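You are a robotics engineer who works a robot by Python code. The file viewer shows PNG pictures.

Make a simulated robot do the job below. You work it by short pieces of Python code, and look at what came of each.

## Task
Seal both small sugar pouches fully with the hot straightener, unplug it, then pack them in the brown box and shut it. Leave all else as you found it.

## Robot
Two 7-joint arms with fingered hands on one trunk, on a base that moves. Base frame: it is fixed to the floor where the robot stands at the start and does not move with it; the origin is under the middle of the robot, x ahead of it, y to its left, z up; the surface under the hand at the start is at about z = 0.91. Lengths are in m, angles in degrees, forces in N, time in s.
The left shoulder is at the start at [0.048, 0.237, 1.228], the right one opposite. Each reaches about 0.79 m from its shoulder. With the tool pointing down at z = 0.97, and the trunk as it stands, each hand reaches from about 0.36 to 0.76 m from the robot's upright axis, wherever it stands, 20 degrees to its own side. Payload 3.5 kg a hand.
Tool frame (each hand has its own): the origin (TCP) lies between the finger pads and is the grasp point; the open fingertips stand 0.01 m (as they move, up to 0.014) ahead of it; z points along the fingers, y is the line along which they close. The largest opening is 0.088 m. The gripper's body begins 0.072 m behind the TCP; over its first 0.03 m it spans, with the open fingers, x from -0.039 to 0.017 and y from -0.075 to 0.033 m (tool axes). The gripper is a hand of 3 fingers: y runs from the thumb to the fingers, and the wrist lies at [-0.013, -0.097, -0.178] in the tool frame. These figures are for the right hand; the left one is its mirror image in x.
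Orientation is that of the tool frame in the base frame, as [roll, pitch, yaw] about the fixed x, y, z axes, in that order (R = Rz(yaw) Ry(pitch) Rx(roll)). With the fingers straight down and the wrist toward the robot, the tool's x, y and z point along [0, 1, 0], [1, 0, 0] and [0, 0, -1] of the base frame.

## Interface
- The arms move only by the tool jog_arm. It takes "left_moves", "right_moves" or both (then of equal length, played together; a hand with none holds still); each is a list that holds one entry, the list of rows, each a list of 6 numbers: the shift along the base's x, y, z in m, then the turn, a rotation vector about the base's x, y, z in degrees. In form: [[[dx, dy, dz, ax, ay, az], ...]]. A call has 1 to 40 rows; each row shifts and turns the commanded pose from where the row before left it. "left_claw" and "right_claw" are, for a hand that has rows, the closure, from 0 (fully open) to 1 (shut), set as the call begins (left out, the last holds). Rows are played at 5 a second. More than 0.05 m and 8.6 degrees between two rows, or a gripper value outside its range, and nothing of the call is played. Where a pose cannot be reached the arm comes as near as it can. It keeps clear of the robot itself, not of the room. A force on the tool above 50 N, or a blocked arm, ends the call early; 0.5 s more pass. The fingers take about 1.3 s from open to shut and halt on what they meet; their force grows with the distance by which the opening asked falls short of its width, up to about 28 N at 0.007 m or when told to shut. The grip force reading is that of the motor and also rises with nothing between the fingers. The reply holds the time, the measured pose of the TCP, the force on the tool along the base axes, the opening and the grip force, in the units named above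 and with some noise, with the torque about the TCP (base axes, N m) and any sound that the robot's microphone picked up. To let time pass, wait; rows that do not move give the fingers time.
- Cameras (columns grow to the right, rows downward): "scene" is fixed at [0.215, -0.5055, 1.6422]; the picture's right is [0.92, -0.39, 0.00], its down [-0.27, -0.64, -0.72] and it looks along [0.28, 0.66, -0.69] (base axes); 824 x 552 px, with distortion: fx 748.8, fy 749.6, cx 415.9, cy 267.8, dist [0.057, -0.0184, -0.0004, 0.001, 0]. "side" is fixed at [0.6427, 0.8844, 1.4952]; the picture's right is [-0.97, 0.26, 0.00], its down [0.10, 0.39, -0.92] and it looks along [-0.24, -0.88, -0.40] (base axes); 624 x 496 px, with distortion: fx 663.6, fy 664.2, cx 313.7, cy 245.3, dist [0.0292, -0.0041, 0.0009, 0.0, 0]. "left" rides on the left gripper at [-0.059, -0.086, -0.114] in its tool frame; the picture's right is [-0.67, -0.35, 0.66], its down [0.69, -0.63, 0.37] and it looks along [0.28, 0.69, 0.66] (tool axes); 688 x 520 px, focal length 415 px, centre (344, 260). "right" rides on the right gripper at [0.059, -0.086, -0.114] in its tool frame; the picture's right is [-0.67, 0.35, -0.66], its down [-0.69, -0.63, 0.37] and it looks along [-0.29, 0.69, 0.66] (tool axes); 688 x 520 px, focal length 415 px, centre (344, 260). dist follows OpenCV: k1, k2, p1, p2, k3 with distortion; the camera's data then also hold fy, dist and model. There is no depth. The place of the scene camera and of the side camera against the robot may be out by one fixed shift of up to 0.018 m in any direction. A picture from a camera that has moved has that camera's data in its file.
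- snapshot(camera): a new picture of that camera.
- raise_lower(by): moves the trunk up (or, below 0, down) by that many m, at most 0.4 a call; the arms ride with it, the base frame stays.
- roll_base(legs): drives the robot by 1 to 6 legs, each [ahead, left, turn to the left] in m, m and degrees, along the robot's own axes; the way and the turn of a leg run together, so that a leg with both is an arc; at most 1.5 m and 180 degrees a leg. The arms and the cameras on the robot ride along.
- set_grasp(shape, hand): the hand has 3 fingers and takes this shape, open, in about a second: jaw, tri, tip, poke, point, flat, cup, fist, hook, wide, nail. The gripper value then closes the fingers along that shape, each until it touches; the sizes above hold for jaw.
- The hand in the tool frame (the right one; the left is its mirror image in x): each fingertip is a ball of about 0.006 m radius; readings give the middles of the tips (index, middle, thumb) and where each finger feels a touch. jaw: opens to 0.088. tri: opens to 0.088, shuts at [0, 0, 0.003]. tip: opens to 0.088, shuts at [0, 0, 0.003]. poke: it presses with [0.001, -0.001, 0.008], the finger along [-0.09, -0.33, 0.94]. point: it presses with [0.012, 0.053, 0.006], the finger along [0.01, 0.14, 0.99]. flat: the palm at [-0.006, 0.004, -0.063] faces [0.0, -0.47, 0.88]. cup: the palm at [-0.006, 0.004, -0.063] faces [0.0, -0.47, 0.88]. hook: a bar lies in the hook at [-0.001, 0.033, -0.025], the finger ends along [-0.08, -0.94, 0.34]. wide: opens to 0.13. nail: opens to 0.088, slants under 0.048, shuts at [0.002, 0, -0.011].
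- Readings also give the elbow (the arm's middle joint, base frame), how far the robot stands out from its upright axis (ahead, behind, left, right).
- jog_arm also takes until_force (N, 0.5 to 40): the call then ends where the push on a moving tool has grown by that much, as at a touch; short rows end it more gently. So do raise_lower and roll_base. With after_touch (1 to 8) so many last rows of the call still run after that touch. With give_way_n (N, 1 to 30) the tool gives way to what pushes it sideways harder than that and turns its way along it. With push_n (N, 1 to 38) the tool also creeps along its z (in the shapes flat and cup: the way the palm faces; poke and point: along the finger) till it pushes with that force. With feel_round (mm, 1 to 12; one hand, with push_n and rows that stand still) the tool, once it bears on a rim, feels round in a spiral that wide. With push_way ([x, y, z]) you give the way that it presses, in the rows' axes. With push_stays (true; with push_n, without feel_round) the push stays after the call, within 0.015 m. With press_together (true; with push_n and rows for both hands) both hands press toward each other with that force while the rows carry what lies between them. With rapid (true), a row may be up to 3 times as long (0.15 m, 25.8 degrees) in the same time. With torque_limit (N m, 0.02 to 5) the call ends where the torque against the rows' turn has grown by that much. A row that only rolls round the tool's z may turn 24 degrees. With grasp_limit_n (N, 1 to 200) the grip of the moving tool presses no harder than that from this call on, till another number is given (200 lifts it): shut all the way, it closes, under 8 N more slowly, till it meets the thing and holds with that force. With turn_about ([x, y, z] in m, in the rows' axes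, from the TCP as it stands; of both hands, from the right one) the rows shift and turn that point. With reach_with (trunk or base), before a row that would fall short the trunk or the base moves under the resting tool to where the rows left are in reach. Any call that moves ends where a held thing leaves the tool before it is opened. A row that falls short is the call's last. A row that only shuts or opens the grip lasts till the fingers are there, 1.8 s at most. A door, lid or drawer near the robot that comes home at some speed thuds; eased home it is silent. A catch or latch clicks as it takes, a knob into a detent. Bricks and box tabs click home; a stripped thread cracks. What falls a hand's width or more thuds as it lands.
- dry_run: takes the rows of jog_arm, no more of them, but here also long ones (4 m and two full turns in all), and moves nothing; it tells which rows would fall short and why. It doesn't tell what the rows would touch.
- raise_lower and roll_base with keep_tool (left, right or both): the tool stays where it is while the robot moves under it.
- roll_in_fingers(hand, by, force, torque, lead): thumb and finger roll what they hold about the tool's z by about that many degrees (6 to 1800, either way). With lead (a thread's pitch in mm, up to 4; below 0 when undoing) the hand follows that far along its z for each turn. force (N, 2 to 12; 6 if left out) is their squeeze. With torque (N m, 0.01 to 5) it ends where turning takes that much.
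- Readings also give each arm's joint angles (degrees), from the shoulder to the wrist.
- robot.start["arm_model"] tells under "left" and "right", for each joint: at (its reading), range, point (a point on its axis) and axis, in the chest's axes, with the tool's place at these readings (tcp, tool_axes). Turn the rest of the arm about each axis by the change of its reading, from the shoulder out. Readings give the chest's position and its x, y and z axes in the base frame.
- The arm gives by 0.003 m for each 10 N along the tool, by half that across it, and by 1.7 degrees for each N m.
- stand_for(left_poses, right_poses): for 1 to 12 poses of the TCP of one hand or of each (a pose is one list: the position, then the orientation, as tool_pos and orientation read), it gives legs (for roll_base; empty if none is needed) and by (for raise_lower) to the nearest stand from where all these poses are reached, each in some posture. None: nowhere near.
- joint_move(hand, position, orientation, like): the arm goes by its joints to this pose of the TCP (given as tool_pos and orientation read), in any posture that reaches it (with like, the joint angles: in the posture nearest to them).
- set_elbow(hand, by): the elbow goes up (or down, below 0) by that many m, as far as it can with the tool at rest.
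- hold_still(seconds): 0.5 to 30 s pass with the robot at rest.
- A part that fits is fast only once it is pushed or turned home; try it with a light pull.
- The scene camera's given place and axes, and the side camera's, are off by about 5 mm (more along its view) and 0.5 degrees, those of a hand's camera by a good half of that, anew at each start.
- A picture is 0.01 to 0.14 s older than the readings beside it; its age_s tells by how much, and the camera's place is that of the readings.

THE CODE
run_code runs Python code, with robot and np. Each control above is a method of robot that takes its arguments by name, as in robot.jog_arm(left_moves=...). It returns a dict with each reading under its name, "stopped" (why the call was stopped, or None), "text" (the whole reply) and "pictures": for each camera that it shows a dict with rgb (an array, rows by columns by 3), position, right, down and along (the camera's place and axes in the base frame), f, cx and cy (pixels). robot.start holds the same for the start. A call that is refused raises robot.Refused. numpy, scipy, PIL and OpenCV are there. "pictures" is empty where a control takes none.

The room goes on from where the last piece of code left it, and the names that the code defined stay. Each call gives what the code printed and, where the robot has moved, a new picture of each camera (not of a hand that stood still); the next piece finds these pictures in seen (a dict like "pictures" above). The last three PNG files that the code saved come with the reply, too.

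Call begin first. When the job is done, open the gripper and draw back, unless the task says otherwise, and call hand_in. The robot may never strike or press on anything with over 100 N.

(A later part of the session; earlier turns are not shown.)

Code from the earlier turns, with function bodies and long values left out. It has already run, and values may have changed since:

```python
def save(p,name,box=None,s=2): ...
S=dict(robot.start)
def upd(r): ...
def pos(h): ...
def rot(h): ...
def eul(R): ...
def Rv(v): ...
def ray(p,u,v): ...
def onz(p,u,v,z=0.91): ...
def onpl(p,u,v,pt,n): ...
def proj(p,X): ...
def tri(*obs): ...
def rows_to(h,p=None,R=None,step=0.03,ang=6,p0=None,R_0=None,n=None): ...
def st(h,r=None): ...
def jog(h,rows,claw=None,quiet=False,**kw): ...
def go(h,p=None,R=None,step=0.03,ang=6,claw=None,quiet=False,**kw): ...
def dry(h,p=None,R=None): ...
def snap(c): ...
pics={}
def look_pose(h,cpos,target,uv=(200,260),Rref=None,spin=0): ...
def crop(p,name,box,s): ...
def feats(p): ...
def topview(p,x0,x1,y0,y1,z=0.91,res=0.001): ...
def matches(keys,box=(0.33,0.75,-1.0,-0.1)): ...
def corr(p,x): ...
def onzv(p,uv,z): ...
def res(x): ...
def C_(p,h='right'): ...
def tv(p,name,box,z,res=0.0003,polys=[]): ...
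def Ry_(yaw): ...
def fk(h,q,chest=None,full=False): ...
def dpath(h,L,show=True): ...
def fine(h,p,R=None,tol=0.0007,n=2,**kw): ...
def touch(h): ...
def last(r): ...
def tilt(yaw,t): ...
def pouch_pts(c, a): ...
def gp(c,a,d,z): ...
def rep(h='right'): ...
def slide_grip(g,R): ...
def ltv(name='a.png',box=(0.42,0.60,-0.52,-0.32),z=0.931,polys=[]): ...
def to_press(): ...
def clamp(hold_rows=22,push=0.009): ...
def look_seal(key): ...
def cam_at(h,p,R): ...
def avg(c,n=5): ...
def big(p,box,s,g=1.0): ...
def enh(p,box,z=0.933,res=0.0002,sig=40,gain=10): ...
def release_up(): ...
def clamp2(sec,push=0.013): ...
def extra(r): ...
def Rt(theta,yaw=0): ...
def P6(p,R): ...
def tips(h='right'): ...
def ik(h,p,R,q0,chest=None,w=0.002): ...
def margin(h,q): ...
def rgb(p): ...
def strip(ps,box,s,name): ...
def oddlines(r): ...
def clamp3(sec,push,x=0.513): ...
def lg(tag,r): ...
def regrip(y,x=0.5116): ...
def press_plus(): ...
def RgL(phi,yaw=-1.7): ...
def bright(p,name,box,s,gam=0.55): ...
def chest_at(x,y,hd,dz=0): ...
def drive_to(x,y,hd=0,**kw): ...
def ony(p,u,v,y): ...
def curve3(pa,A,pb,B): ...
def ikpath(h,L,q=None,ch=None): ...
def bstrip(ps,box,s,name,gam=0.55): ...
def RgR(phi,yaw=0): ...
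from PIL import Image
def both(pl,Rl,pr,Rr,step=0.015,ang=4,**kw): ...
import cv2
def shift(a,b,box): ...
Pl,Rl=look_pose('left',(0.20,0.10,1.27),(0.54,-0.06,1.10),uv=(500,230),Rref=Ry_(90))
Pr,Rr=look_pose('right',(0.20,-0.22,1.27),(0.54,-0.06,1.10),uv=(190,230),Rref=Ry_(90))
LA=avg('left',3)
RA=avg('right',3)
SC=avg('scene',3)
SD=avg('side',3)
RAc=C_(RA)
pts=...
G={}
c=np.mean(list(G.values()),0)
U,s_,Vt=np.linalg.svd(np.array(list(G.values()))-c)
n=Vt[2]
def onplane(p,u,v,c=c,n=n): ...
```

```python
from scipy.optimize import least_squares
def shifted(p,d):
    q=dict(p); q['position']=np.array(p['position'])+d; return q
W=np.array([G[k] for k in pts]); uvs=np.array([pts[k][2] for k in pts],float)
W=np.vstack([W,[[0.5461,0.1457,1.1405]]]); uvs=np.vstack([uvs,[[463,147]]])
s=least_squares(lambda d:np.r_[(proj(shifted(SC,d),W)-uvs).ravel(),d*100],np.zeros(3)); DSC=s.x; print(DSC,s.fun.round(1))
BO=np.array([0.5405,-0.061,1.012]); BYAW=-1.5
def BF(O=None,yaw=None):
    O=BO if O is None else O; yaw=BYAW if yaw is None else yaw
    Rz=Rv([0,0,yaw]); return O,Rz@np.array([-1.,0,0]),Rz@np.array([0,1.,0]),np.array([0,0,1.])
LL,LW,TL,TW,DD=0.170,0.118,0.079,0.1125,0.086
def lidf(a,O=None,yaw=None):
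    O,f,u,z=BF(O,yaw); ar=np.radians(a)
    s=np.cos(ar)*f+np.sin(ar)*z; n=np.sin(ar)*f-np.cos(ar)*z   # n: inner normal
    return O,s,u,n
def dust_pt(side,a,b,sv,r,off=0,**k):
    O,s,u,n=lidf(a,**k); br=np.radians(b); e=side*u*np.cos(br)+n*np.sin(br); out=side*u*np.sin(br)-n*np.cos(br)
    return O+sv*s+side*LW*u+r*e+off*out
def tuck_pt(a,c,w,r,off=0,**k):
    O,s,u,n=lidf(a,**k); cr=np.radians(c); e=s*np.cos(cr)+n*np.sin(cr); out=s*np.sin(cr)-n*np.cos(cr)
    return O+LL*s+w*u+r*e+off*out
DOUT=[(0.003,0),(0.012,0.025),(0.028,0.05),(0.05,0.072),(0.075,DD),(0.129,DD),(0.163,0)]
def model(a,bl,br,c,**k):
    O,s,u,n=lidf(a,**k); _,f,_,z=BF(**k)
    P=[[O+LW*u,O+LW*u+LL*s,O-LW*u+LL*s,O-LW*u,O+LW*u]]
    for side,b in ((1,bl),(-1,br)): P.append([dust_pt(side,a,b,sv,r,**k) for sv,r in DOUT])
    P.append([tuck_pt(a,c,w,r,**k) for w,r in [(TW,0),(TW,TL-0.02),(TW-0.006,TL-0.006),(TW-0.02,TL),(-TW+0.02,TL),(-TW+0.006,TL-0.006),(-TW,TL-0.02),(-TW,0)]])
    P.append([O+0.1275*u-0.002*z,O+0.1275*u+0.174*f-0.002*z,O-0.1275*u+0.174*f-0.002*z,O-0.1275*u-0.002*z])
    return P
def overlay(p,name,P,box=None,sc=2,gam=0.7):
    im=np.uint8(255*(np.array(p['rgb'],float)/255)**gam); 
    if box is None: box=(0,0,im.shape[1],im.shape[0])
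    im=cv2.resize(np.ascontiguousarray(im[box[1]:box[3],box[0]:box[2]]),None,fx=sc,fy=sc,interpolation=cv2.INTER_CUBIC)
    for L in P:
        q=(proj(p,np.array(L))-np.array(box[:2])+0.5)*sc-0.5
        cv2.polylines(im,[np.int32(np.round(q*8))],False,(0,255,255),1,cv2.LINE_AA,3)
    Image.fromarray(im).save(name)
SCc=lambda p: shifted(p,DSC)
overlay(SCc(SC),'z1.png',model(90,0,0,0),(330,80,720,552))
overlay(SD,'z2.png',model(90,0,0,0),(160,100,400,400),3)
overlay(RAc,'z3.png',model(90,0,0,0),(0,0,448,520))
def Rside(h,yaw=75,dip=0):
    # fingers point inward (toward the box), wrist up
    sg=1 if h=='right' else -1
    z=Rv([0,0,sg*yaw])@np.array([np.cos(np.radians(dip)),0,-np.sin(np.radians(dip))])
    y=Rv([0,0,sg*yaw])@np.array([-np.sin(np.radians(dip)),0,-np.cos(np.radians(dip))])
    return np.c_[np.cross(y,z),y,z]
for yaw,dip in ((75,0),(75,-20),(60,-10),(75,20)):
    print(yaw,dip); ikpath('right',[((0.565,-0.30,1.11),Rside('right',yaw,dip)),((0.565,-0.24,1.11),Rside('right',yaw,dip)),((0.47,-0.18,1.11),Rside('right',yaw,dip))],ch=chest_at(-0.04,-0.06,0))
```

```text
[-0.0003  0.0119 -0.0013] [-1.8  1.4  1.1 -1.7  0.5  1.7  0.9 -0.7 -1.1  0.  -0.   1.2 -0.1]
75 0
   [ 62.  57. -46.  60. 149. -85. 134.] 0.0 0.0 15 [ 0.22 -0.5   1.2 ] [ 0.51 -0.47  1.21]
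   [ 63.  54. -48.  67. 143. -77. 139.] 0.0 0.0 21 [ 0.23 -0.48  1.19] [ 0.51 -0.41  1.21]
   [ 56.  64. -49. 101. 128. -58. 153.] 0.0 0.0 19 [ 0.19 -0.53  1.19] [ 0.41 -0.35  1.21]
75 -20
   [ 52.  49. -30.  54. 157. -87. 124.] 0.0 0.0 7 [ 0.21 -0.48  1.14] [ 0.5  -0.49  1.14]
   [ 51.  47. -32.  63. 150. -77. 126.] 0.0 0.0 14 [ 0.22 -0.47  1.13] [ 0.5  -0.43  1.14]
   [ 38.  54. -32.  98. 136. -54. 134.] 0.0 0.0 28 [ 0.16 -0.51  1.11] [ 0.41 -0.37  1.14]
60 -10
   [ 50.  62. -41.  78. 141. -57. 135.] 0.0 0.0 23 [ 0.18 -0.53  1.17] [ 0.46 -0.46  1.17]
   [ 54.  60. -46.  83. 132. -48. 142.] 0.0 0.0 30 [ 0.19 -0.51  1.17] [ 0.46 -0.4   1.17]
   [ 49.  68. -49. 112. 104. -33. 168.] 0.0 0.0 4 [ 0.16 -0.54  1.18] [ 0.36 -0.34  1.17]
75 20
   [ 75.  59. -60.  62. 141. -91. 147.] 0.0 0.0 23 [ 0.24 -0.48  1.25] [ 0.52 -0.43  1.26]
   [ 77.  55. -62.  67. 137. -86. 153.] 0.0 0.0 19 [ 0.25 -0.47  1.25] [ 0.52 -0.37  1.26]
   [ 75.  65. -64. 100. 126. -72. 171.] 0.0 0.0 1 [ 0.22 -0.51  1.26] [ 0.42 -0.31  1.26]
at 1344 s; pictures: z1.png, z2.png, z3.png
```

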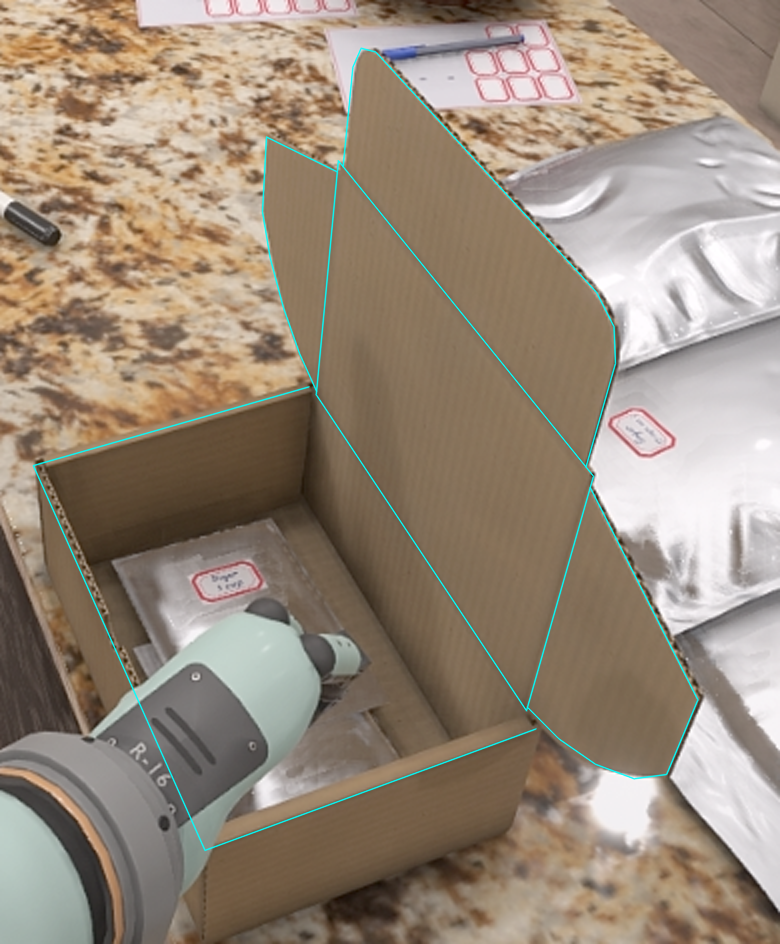

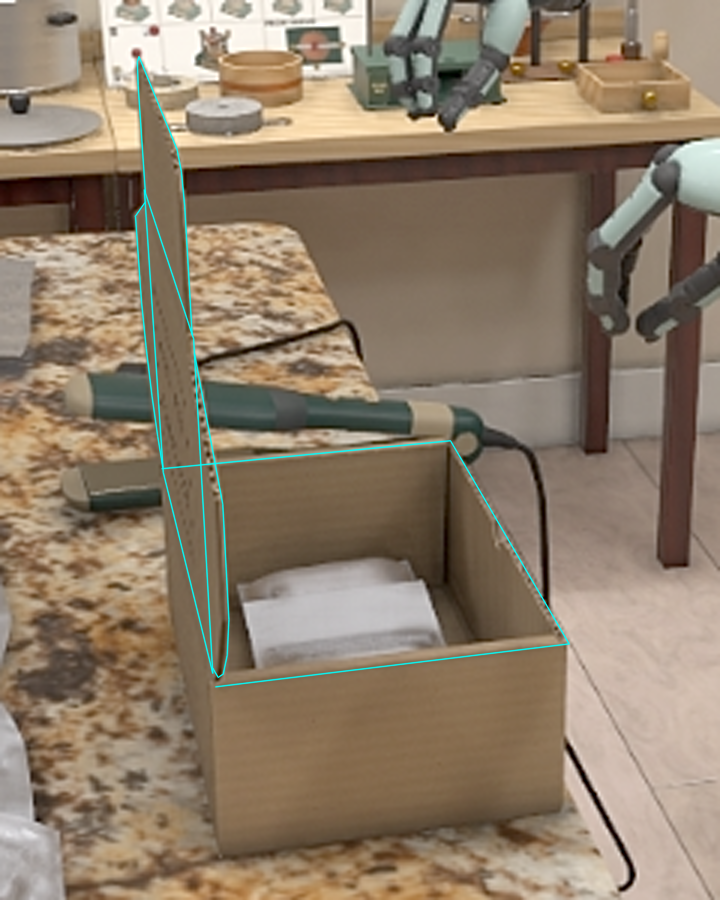

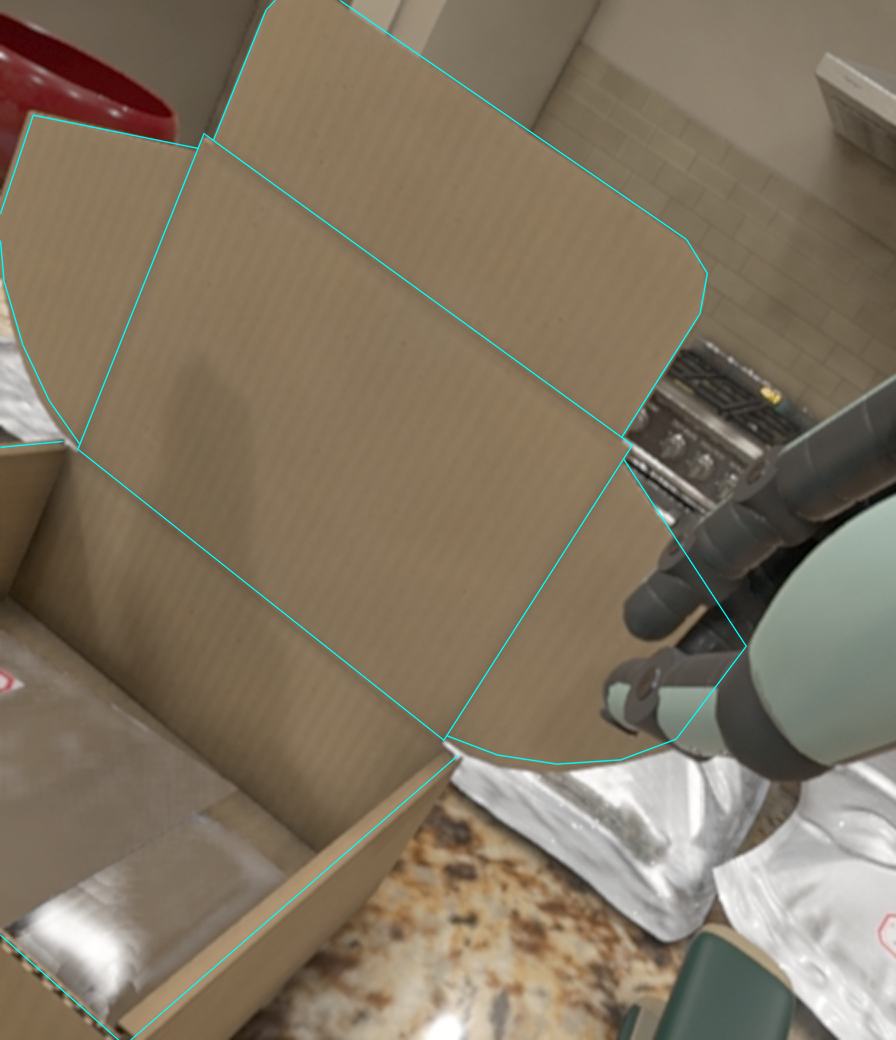

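```python
drive_to(-0.04,-0.06,0,keep_tool='left')
Rr=Rside('right',75,0)
L=[((0.45,-0.32,1.16),Rside('right',50,20)),((0.565,-0.315,1.11),Rr),((0.565,-0.243,1.11),Rr)]
dpath('right',L)
for P_,R_ in L[:2]: go('right',P_,R_,step=0.025,quiet=True)
go('right',*L[2],step=0.01,until_force=2); print(S['right_joint angles'])
```

```text
base [-0.0653, -0.0593, -0.1] None ['cut short: leg 1']
14 every row is in reach
right pos [ 0.5645 -0.2466  1.1109] ori [-89.9, 0.2, -14.6] F [0.1, -0.2, -0.4] T [-0.02, -0.02, -0.01] gap 0.0043 grip 0.2 t 1357.0 stop None
[68.2, 52.9, -53.3, 58.8, 148.5, -78.6, 134.3]
at 1357 s; pictures: scene, right, side
```

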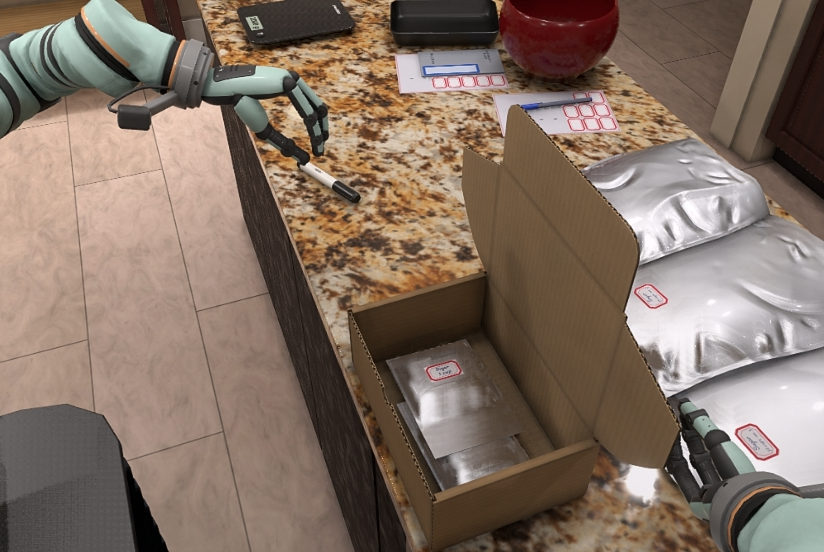

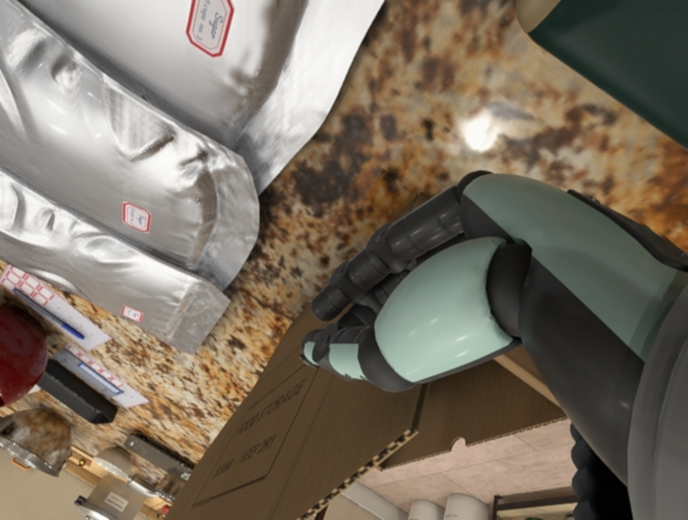

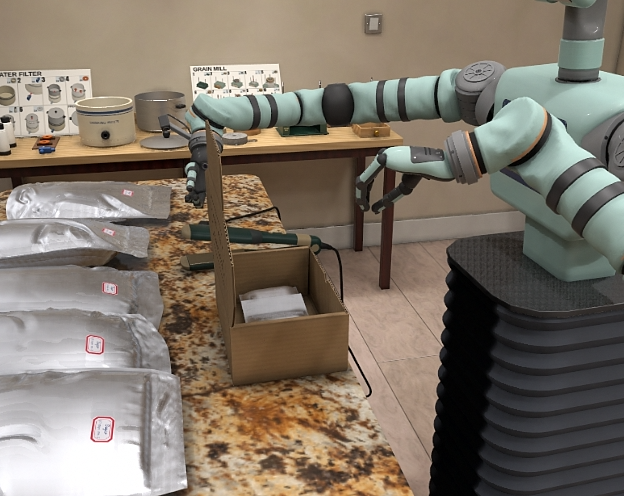

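```python
for b in (0,10,20,30,40):
    r=go('right',dust_pt(-1,90,b,0.098,0.064,off=0.018),Rr,step=0.004,quiet=True,until_force=5)
    r=jog('right',[[0]*6]*5,quiet=True); print(b,pos('right').round(3),r['right_mean force'],r['stopped'],oddlines(r))
p=snap('scene'); overlay(SCc(p),'z1.png',model(90,0,35,0),(330,80,720,552))
p=snap('side'); overlay(p,'z2.png',model(90,0,35,0),(160,100,400,400),3)
```

```text
0 [ 0.554 -0.243  1.11 ] [0.43, 0.0, -0.28] None []
10 [ 0.543 -0.244  1.109] [0.96, -0.41, 0.09] None []
20 [ 0.529 -0.247  1.11 ] [1.22, -0.66, -0.44] None []
30 [ 0.52  -0.242  1.111] [1.53, -0.42, -0.13] None []
40 [ 0.508 -0.239  1.11 ] [1.16, -1.04, -0.43] None []
at 1369 s; pictures: scene, right, side, z1.png, z2.png
```

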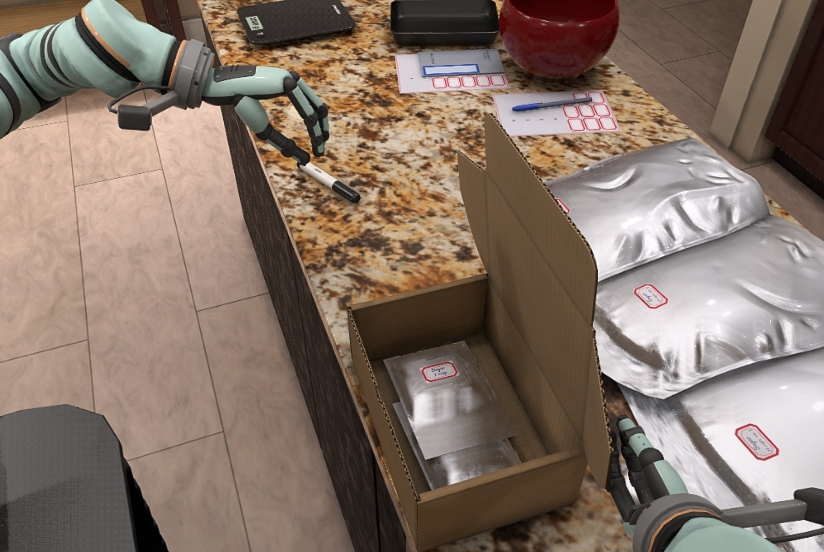

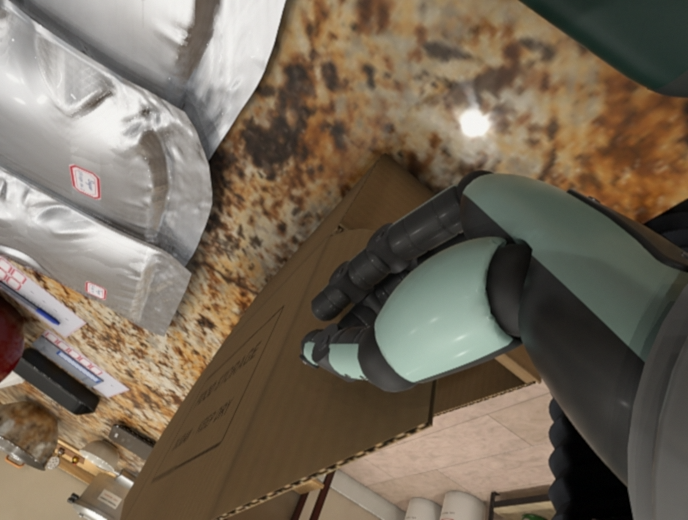

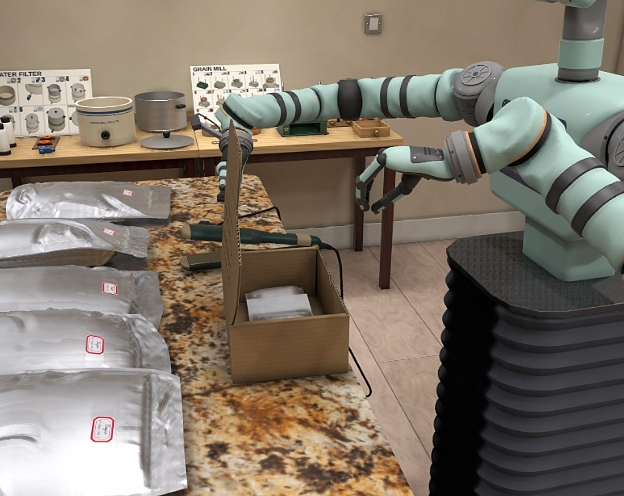

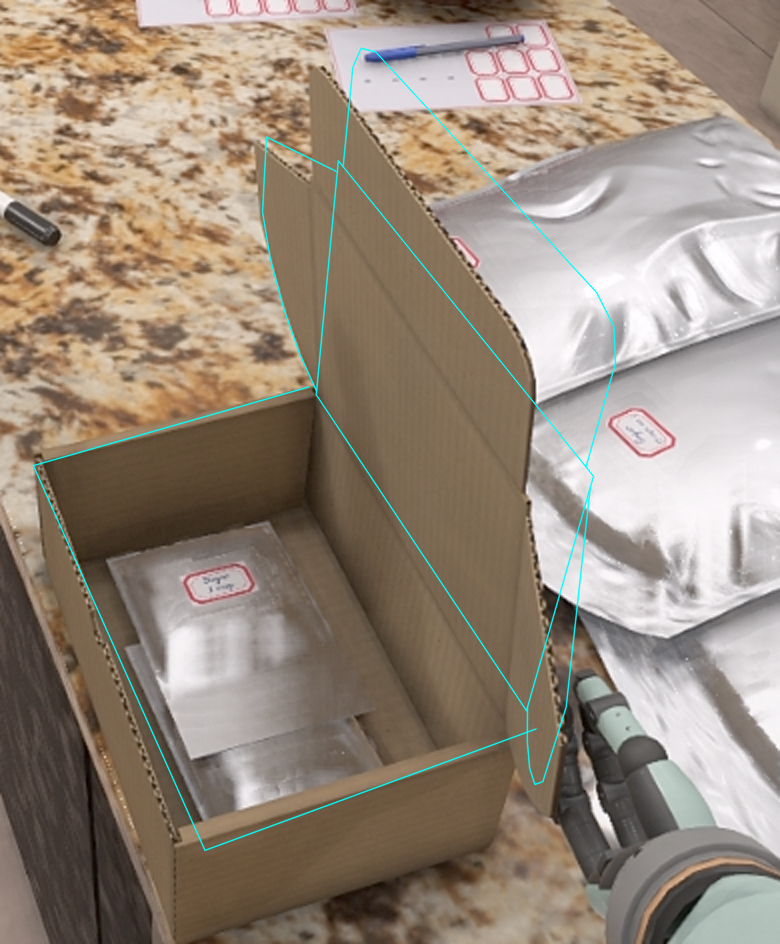

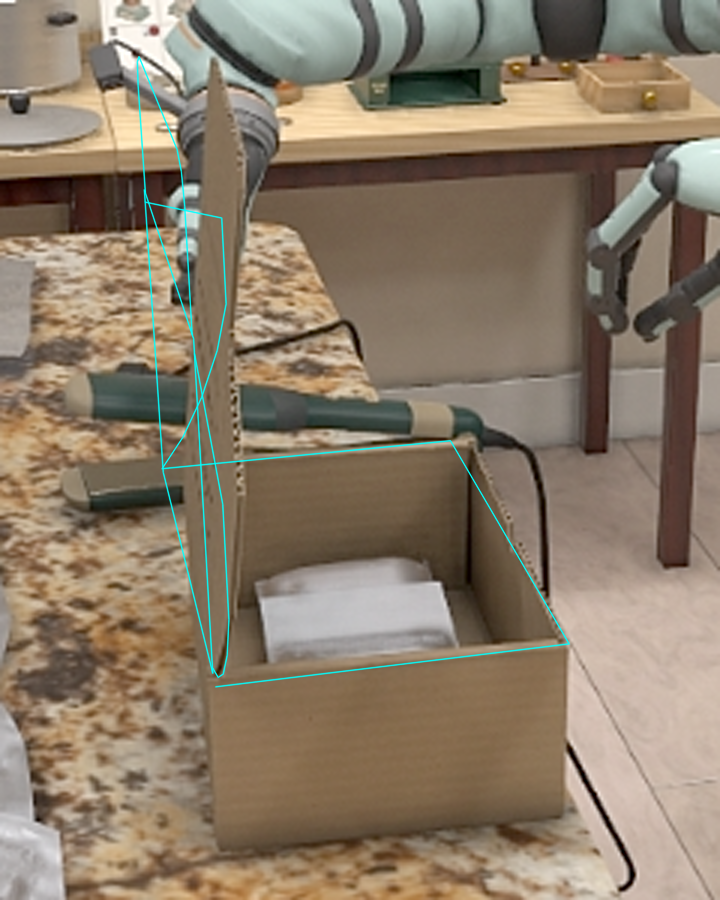

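```python
go('right',(0.555,-0.262,1.11),Rr,step=0.008,quiet=True)
go('right',(0.56,-0.32,1.11),Rr,step=0.015,quiet=True)
robot.hold_still(seconds=1)
p=avg('scene',2); q=avg('side',2); l=avg('left',2)
overlay(SCc(p),'z1.png',model(85,0,5,0,O=BO+[-0.006,0.002,0],yaw=-4.7),(330,80,720,552))
overlay(q,'z2.png',model(85,0,5,0,O=BO+[-0.006,0.002,0],yaw=-4.7),(160,100,400,400),3)
overlay(l,'z3.png',model(85,0,5,0,O=BO+[-0.006,0.002,0],yaw=-4.7),(240,0,688,520),2)
```

```text
at 1373 s; pictures: scene, right, side, z1.png, z2.png, z3.png
```

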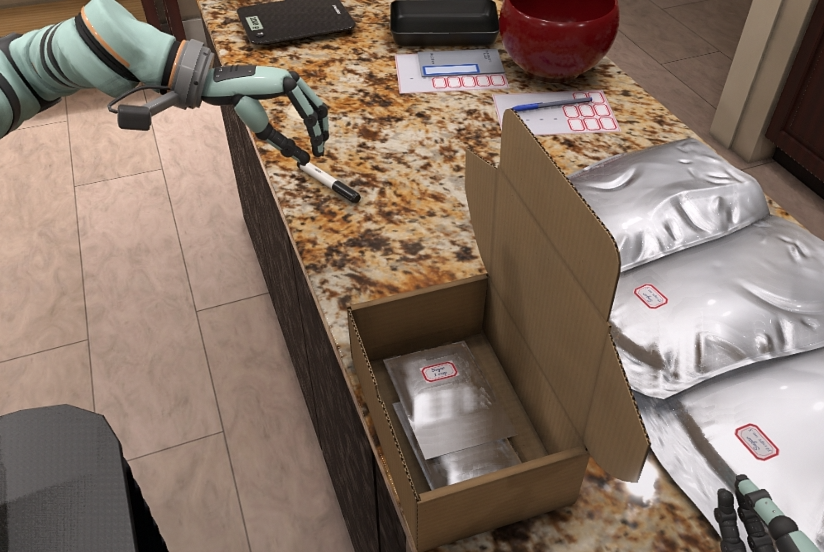

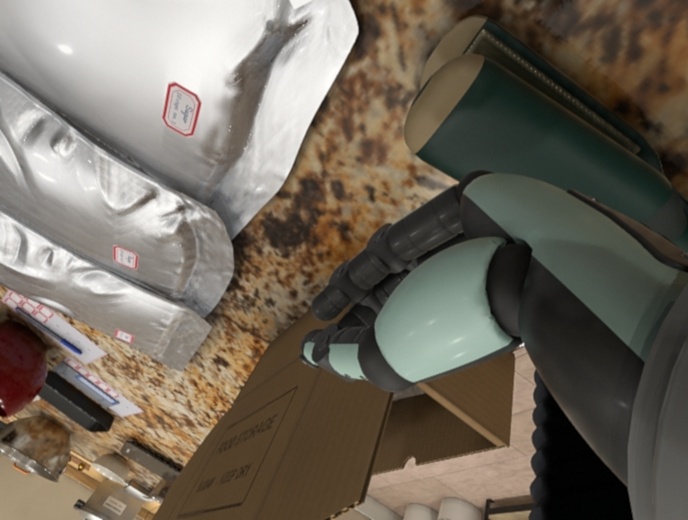

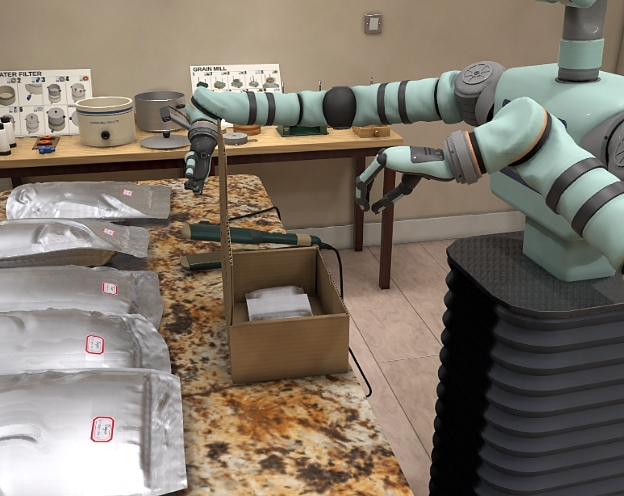

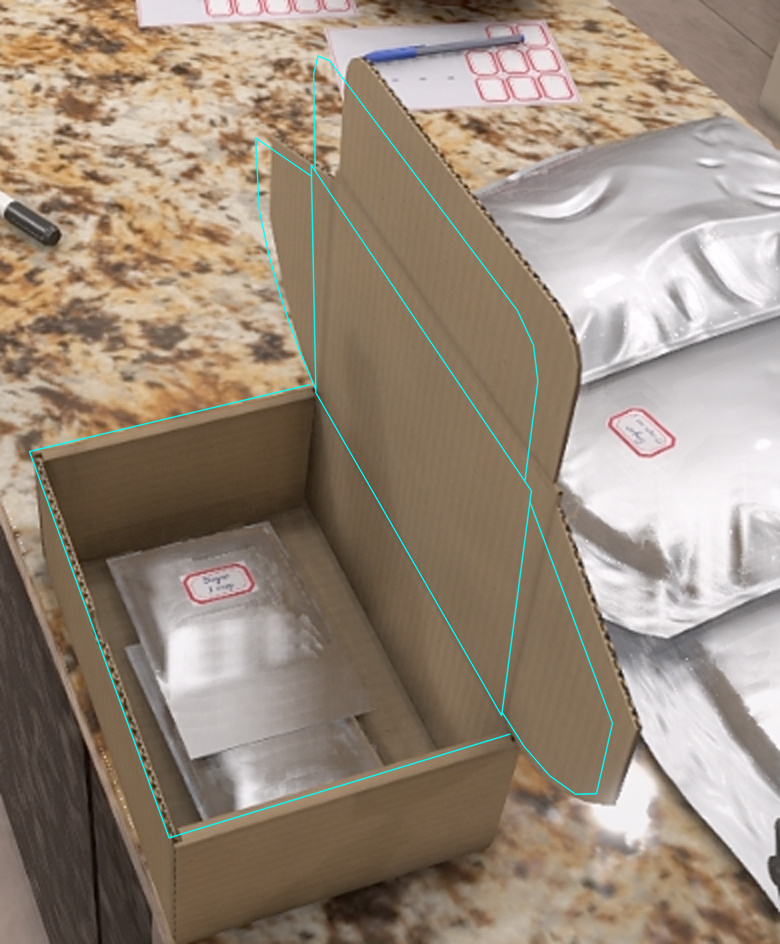

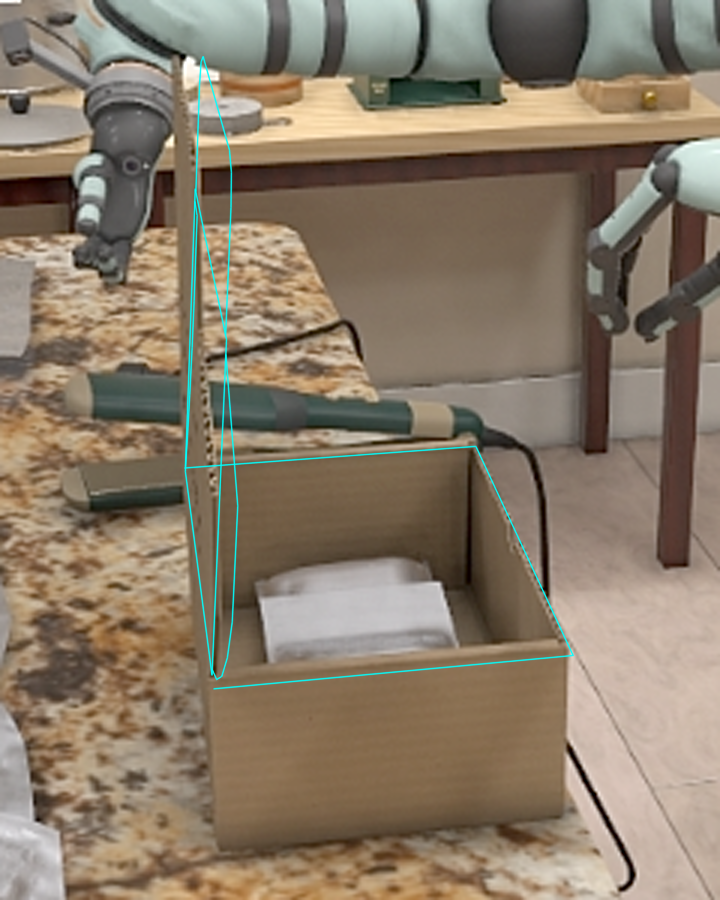

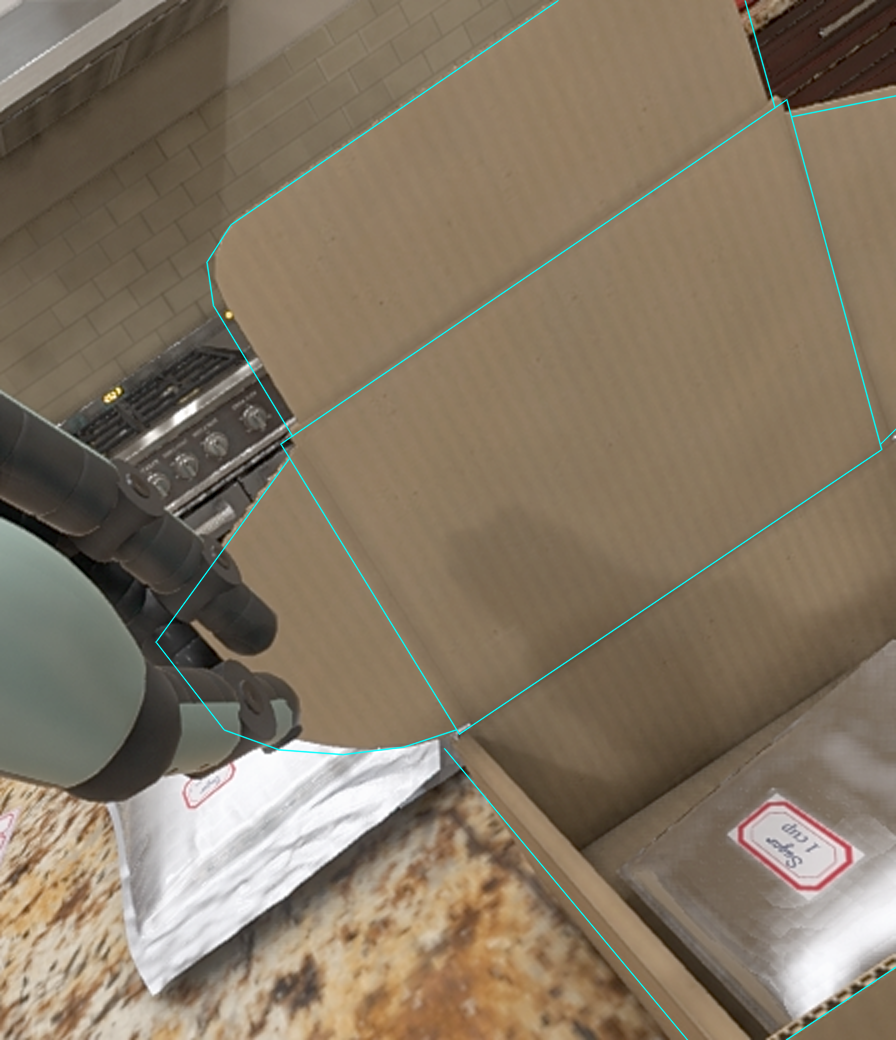

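```python
def kp(name,a,bl,br,c,O,yaw):
    k=dict(O=O,yaw=yaw); O_,s,u,n=lidf(a,**k); _,f,_,z=BF(**k)
    return {'dLt':lambda:dust_pt(1,a,bl,0.129,DD,**k),'dLb':lambda:dust_pt(1,a,bl,0.075,DD,**k),'dRt':lambda:dust_pt(-1,a,br,0.129,DD,**k),'dRb':lambda:dust_pt(-1,a,br,0.075,DD,**k),
     'tL':lambda:tuck_pt(a,c,TW,0,**k),'tR':lambda:tuck_pt(a,c,-TW,0,**k),'hL':lambda:O+LW*u,'hR':lambda:O-LW*u,
     'tipL':lambda:tuck_pt(a,c,TW-0.006,TL-0.006,**k),'tipR':lambda:tuck_pt(a,c,-TW+0.006,TL-0.006,**k),
     'FL':lambda:O+0.1265*u+0.173*f-0.002*z,'FR':lambda:O-0.1265*u+0.173*f-0.002*z,'BR':lambda:O-0.1265*u-0.002*z,'BL':lambda:O+0.1265*u-0.002*z}[name]()
BS=dict(a=88,bl=0,br=5,c=0)
def fitbox(obs,free=('a','bl','br','c','O'),commit=True):
    global BO,BYAW
    x0=np.array([BS['a'],BS['bl'],BS['br'],BS['c'],BO[0]*1000,BO[1]*1000,BYAW])
    w=np.array([0.02 if k in free else 10 for k in ('a','bl','br','c','O','O','O')])
    def f(x):
        O=np.array([x[4]/1000,x[5]/1000,BO[2]])
        return np.r_[np.concatenate([proj(p,kp(nm,*x[:4],O,x[6]))[0]-uv for p,nm,uv in obs]),(x-x0)*w]
    s=least_squares(f,x0); x=s.x
    print(dict(zip(('a','bl','br','c','Ox','Oy','yaw'),x.round(1).tolist())),'res',np.abs(s.fun[:-7]).reshape(-1,2).max(1).round(1))
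    if commit:
        BS.update(a=x[0],bl=x[1],br=x[2],c=x[3]); BO=np.array([x[4]/1000,x[5]/1000,BO[2]]); BYAW=x[6]
def M(): return model(BS['a'],BS['bl'],BS['br'],BS['c'])
ps=SCc(p)
fitbox([(ps,'dLt',(465.3,152.8)),(ps,'tL',(498.3,167.8)),(ps,'tR',(607.8,321.3)),(ps,'dRt',(649,443.8)),(ps,'dRb',(635.8,481.3)),(ps,'FL',(347.8,306.3)),(ps,'FR',(417.3,498.8)),(ps,'BR',(587.3,447.3)),(l,'tL',(387,211)),(l,'tR',(626,49)),(l,'hL',(472,365))])
for k in ('FL','FR','BR','BL'): print(k,kp(k,90,0,0,0,BO,BYAW).round(4))
O,f,u,z=BF(); Pw=O+0.1715*f-0.075*u+[0,0,-0.016]; Rw=Ry_(90+BYAW); print(Pw)
L=[(Pw+[0,0,0.06],Rw),(Pw,Rw)]; dpath('left',L); ikpath('left',L)
```

```text
{'a': 87.7, 'bl': 1.7, 'br': 4.3, 'c': -0.0, 'Ox': 535.6, 'Oy': -64.7, 'yaw': -5.2} res [3.  2.  2.8 0.9 1.1 1.4 2.2 3.  0.8 2.4 3.1]
FL [0.3747 0.0768 1.01  ]
FR [ 0.352  -0.1751  1.01  ]
BR [ 0.5243 -0.1907  1.01  ]
BL [0.547  0.0613 1.01  ]
[ 0.3581 -0.124   0.996 ]
4 every row is in reach
   [  74.   18.  -60.  107.   85. -131.  129.] 0.0 0.0 33 [0.27 0.18 1.16] [ 0.26 -0.1   1.23]
   [  68.   17.  -65.  105.   73. -122.  125.] 0.0 0.0 39 [0.26 0.18 1.13] [ 0.26 -0.1   1.17]
at 1373 s; pictures: scene, side
```

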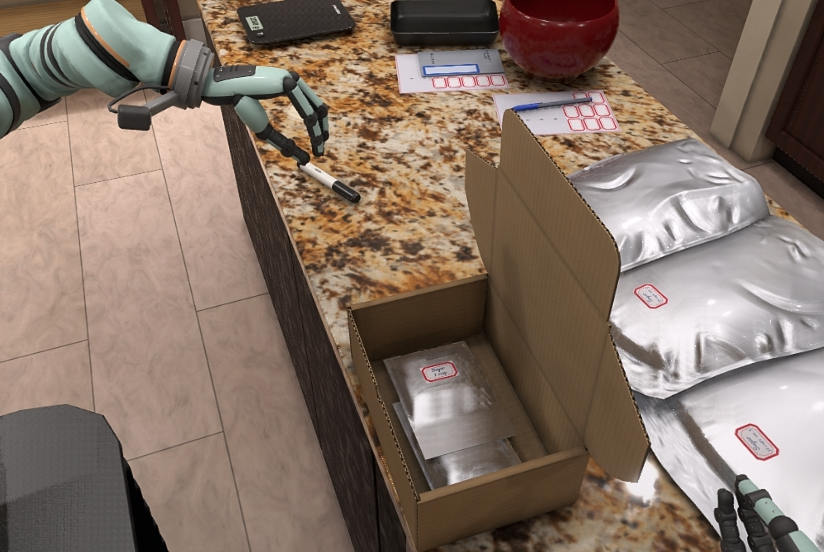

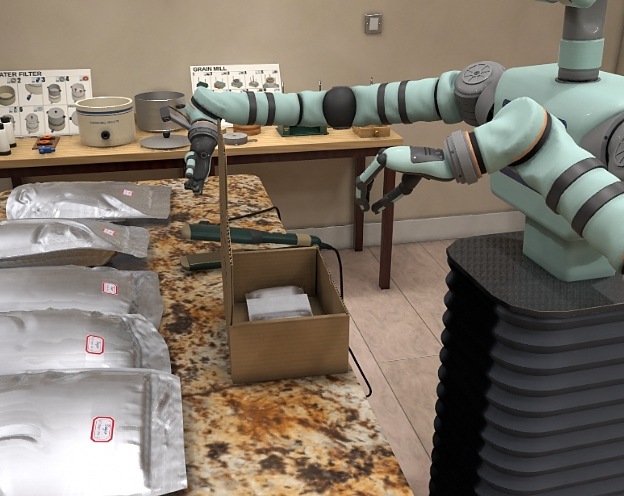

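```python
go('left',(0.36,0.0,1.12),Ry_(85),step=0.03,claw=0.6,quiet=True)
go('left',Pw+[0,0,0.045],Rw,step=0.02)
l=avg('left',2); overlay(l,'z1.png',M()+[[Pw,Pw+[0,0,0.014]]],(200,100,688,520),2)
```

```text
left pos [ 0.3598 -0.1218  1.0396] ori [-179.7, 0.3, 84.9] F [-0.4, 0.4, -0.5] T [0.03, -0.03, 0.02] gap 0.0311 grip 0.1 t 1376.6 stop None
at 1377 s; pictures: scene, right, left, side, z1.png
```

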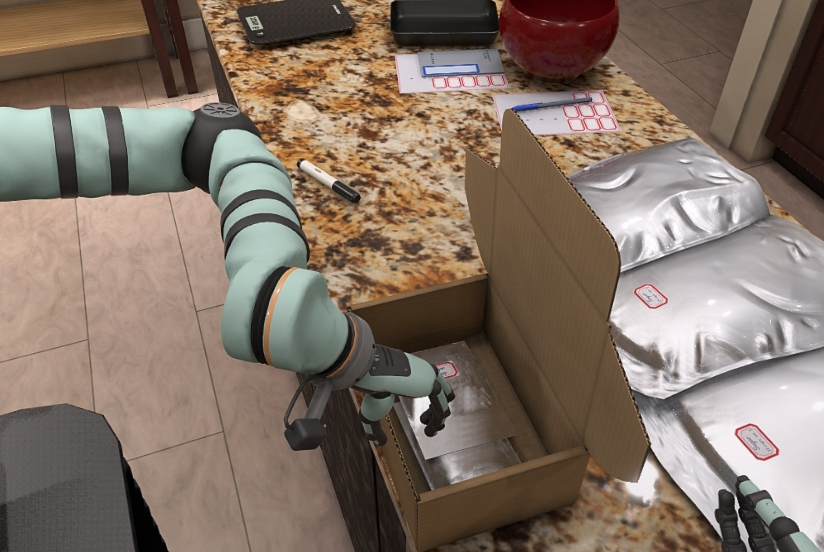

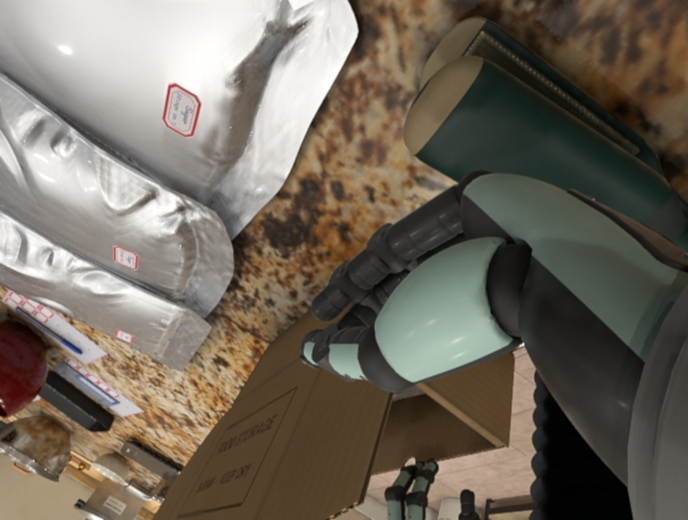

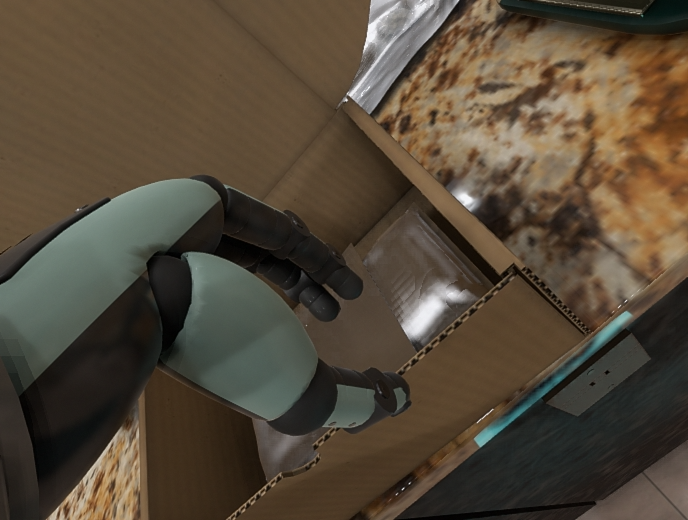

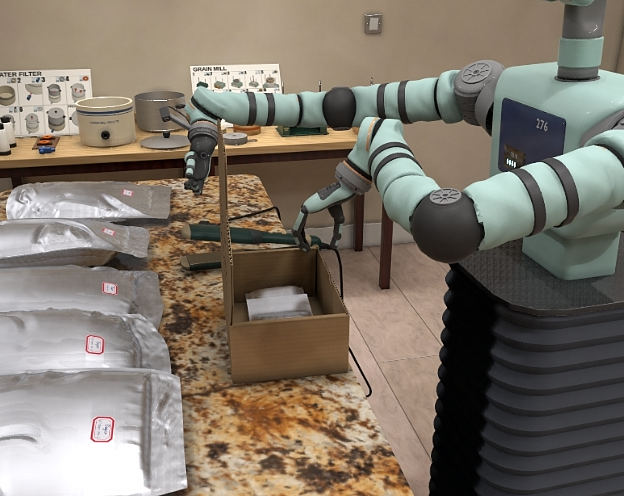

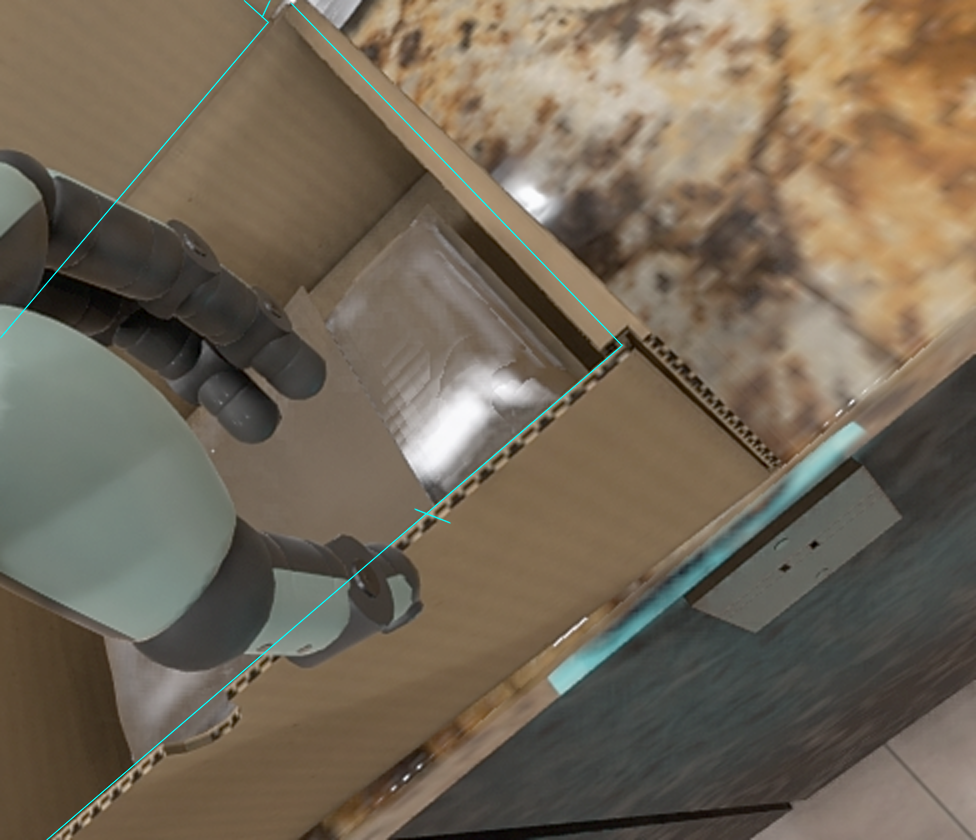

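```python
Pw=np.array([0.356,-0.124,0.997])
go('left',Pw,Rw,step=0.008,until_force=2)
r=jog('left',[[0]*6]*7,claw=1.0,grasp_limit_n=18); print([l for l in r['text'].split('\n') if l.startswith(('left_touch','left_fingertips','left_mean'))])
r=go('left',pos('left')+[0.022,0,0],Ry_(90-1.5),step=0.003,ang=0.6,until_force=10)
r=upd(robot.hold_still(seconds=1)); print(r['left_mean force'],r['left_torque'])
p=avg('scene',2); l=avg('left',2); q=avg('side',2)
crop(p,'z1.png',(330,80,720,552),2)
```

```text
left pos [ 0.3549 -0.1251  0.9985] ori [179.8, -0.1, 85.0] F [0.3, -0.4, -0.2] T [0.0, 0.0, 0.0] gap 0.0311 grip 0.0 t 1379.4 stop None
left pos [ 0.3548 -0.1247  0.9983] ori [179.8, -0.1, 85.0] F [-0.9, -0.8, 0.2] T [0.0, -0.01, -0.01] gap 0.0001 grip 18.3 t 1381.8 stop None
['left_mean force: [-0.58, -0.3, 0.02]', 'left_fingertips: [[-0.0044, 0.0034, 0.0048], [0.0098, 0.0051, 0.0018], [-0.0008, -0.0062, 0.0031]]', 'left_touch: [[-0.0048, 0.0006, 0.0033], [0.0092, 0.0011, 0.002], [0.0002, -0.0013, 0.0039]]']
left pos [ 0.3792 -0.1247  0.9978] ori [-179.9, 0.0, 88.3] F [-1.5, -0.6, 0.6] T [0.01, -0.04, 0.06] gap 0.0001 grip 18.3 t 1383.8 stop None
[-0.11, -0.34, 1.07] [0.03, -0.02, 0.05]
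at 1385 s; pictures: scene, right, left, side, z1.png
```

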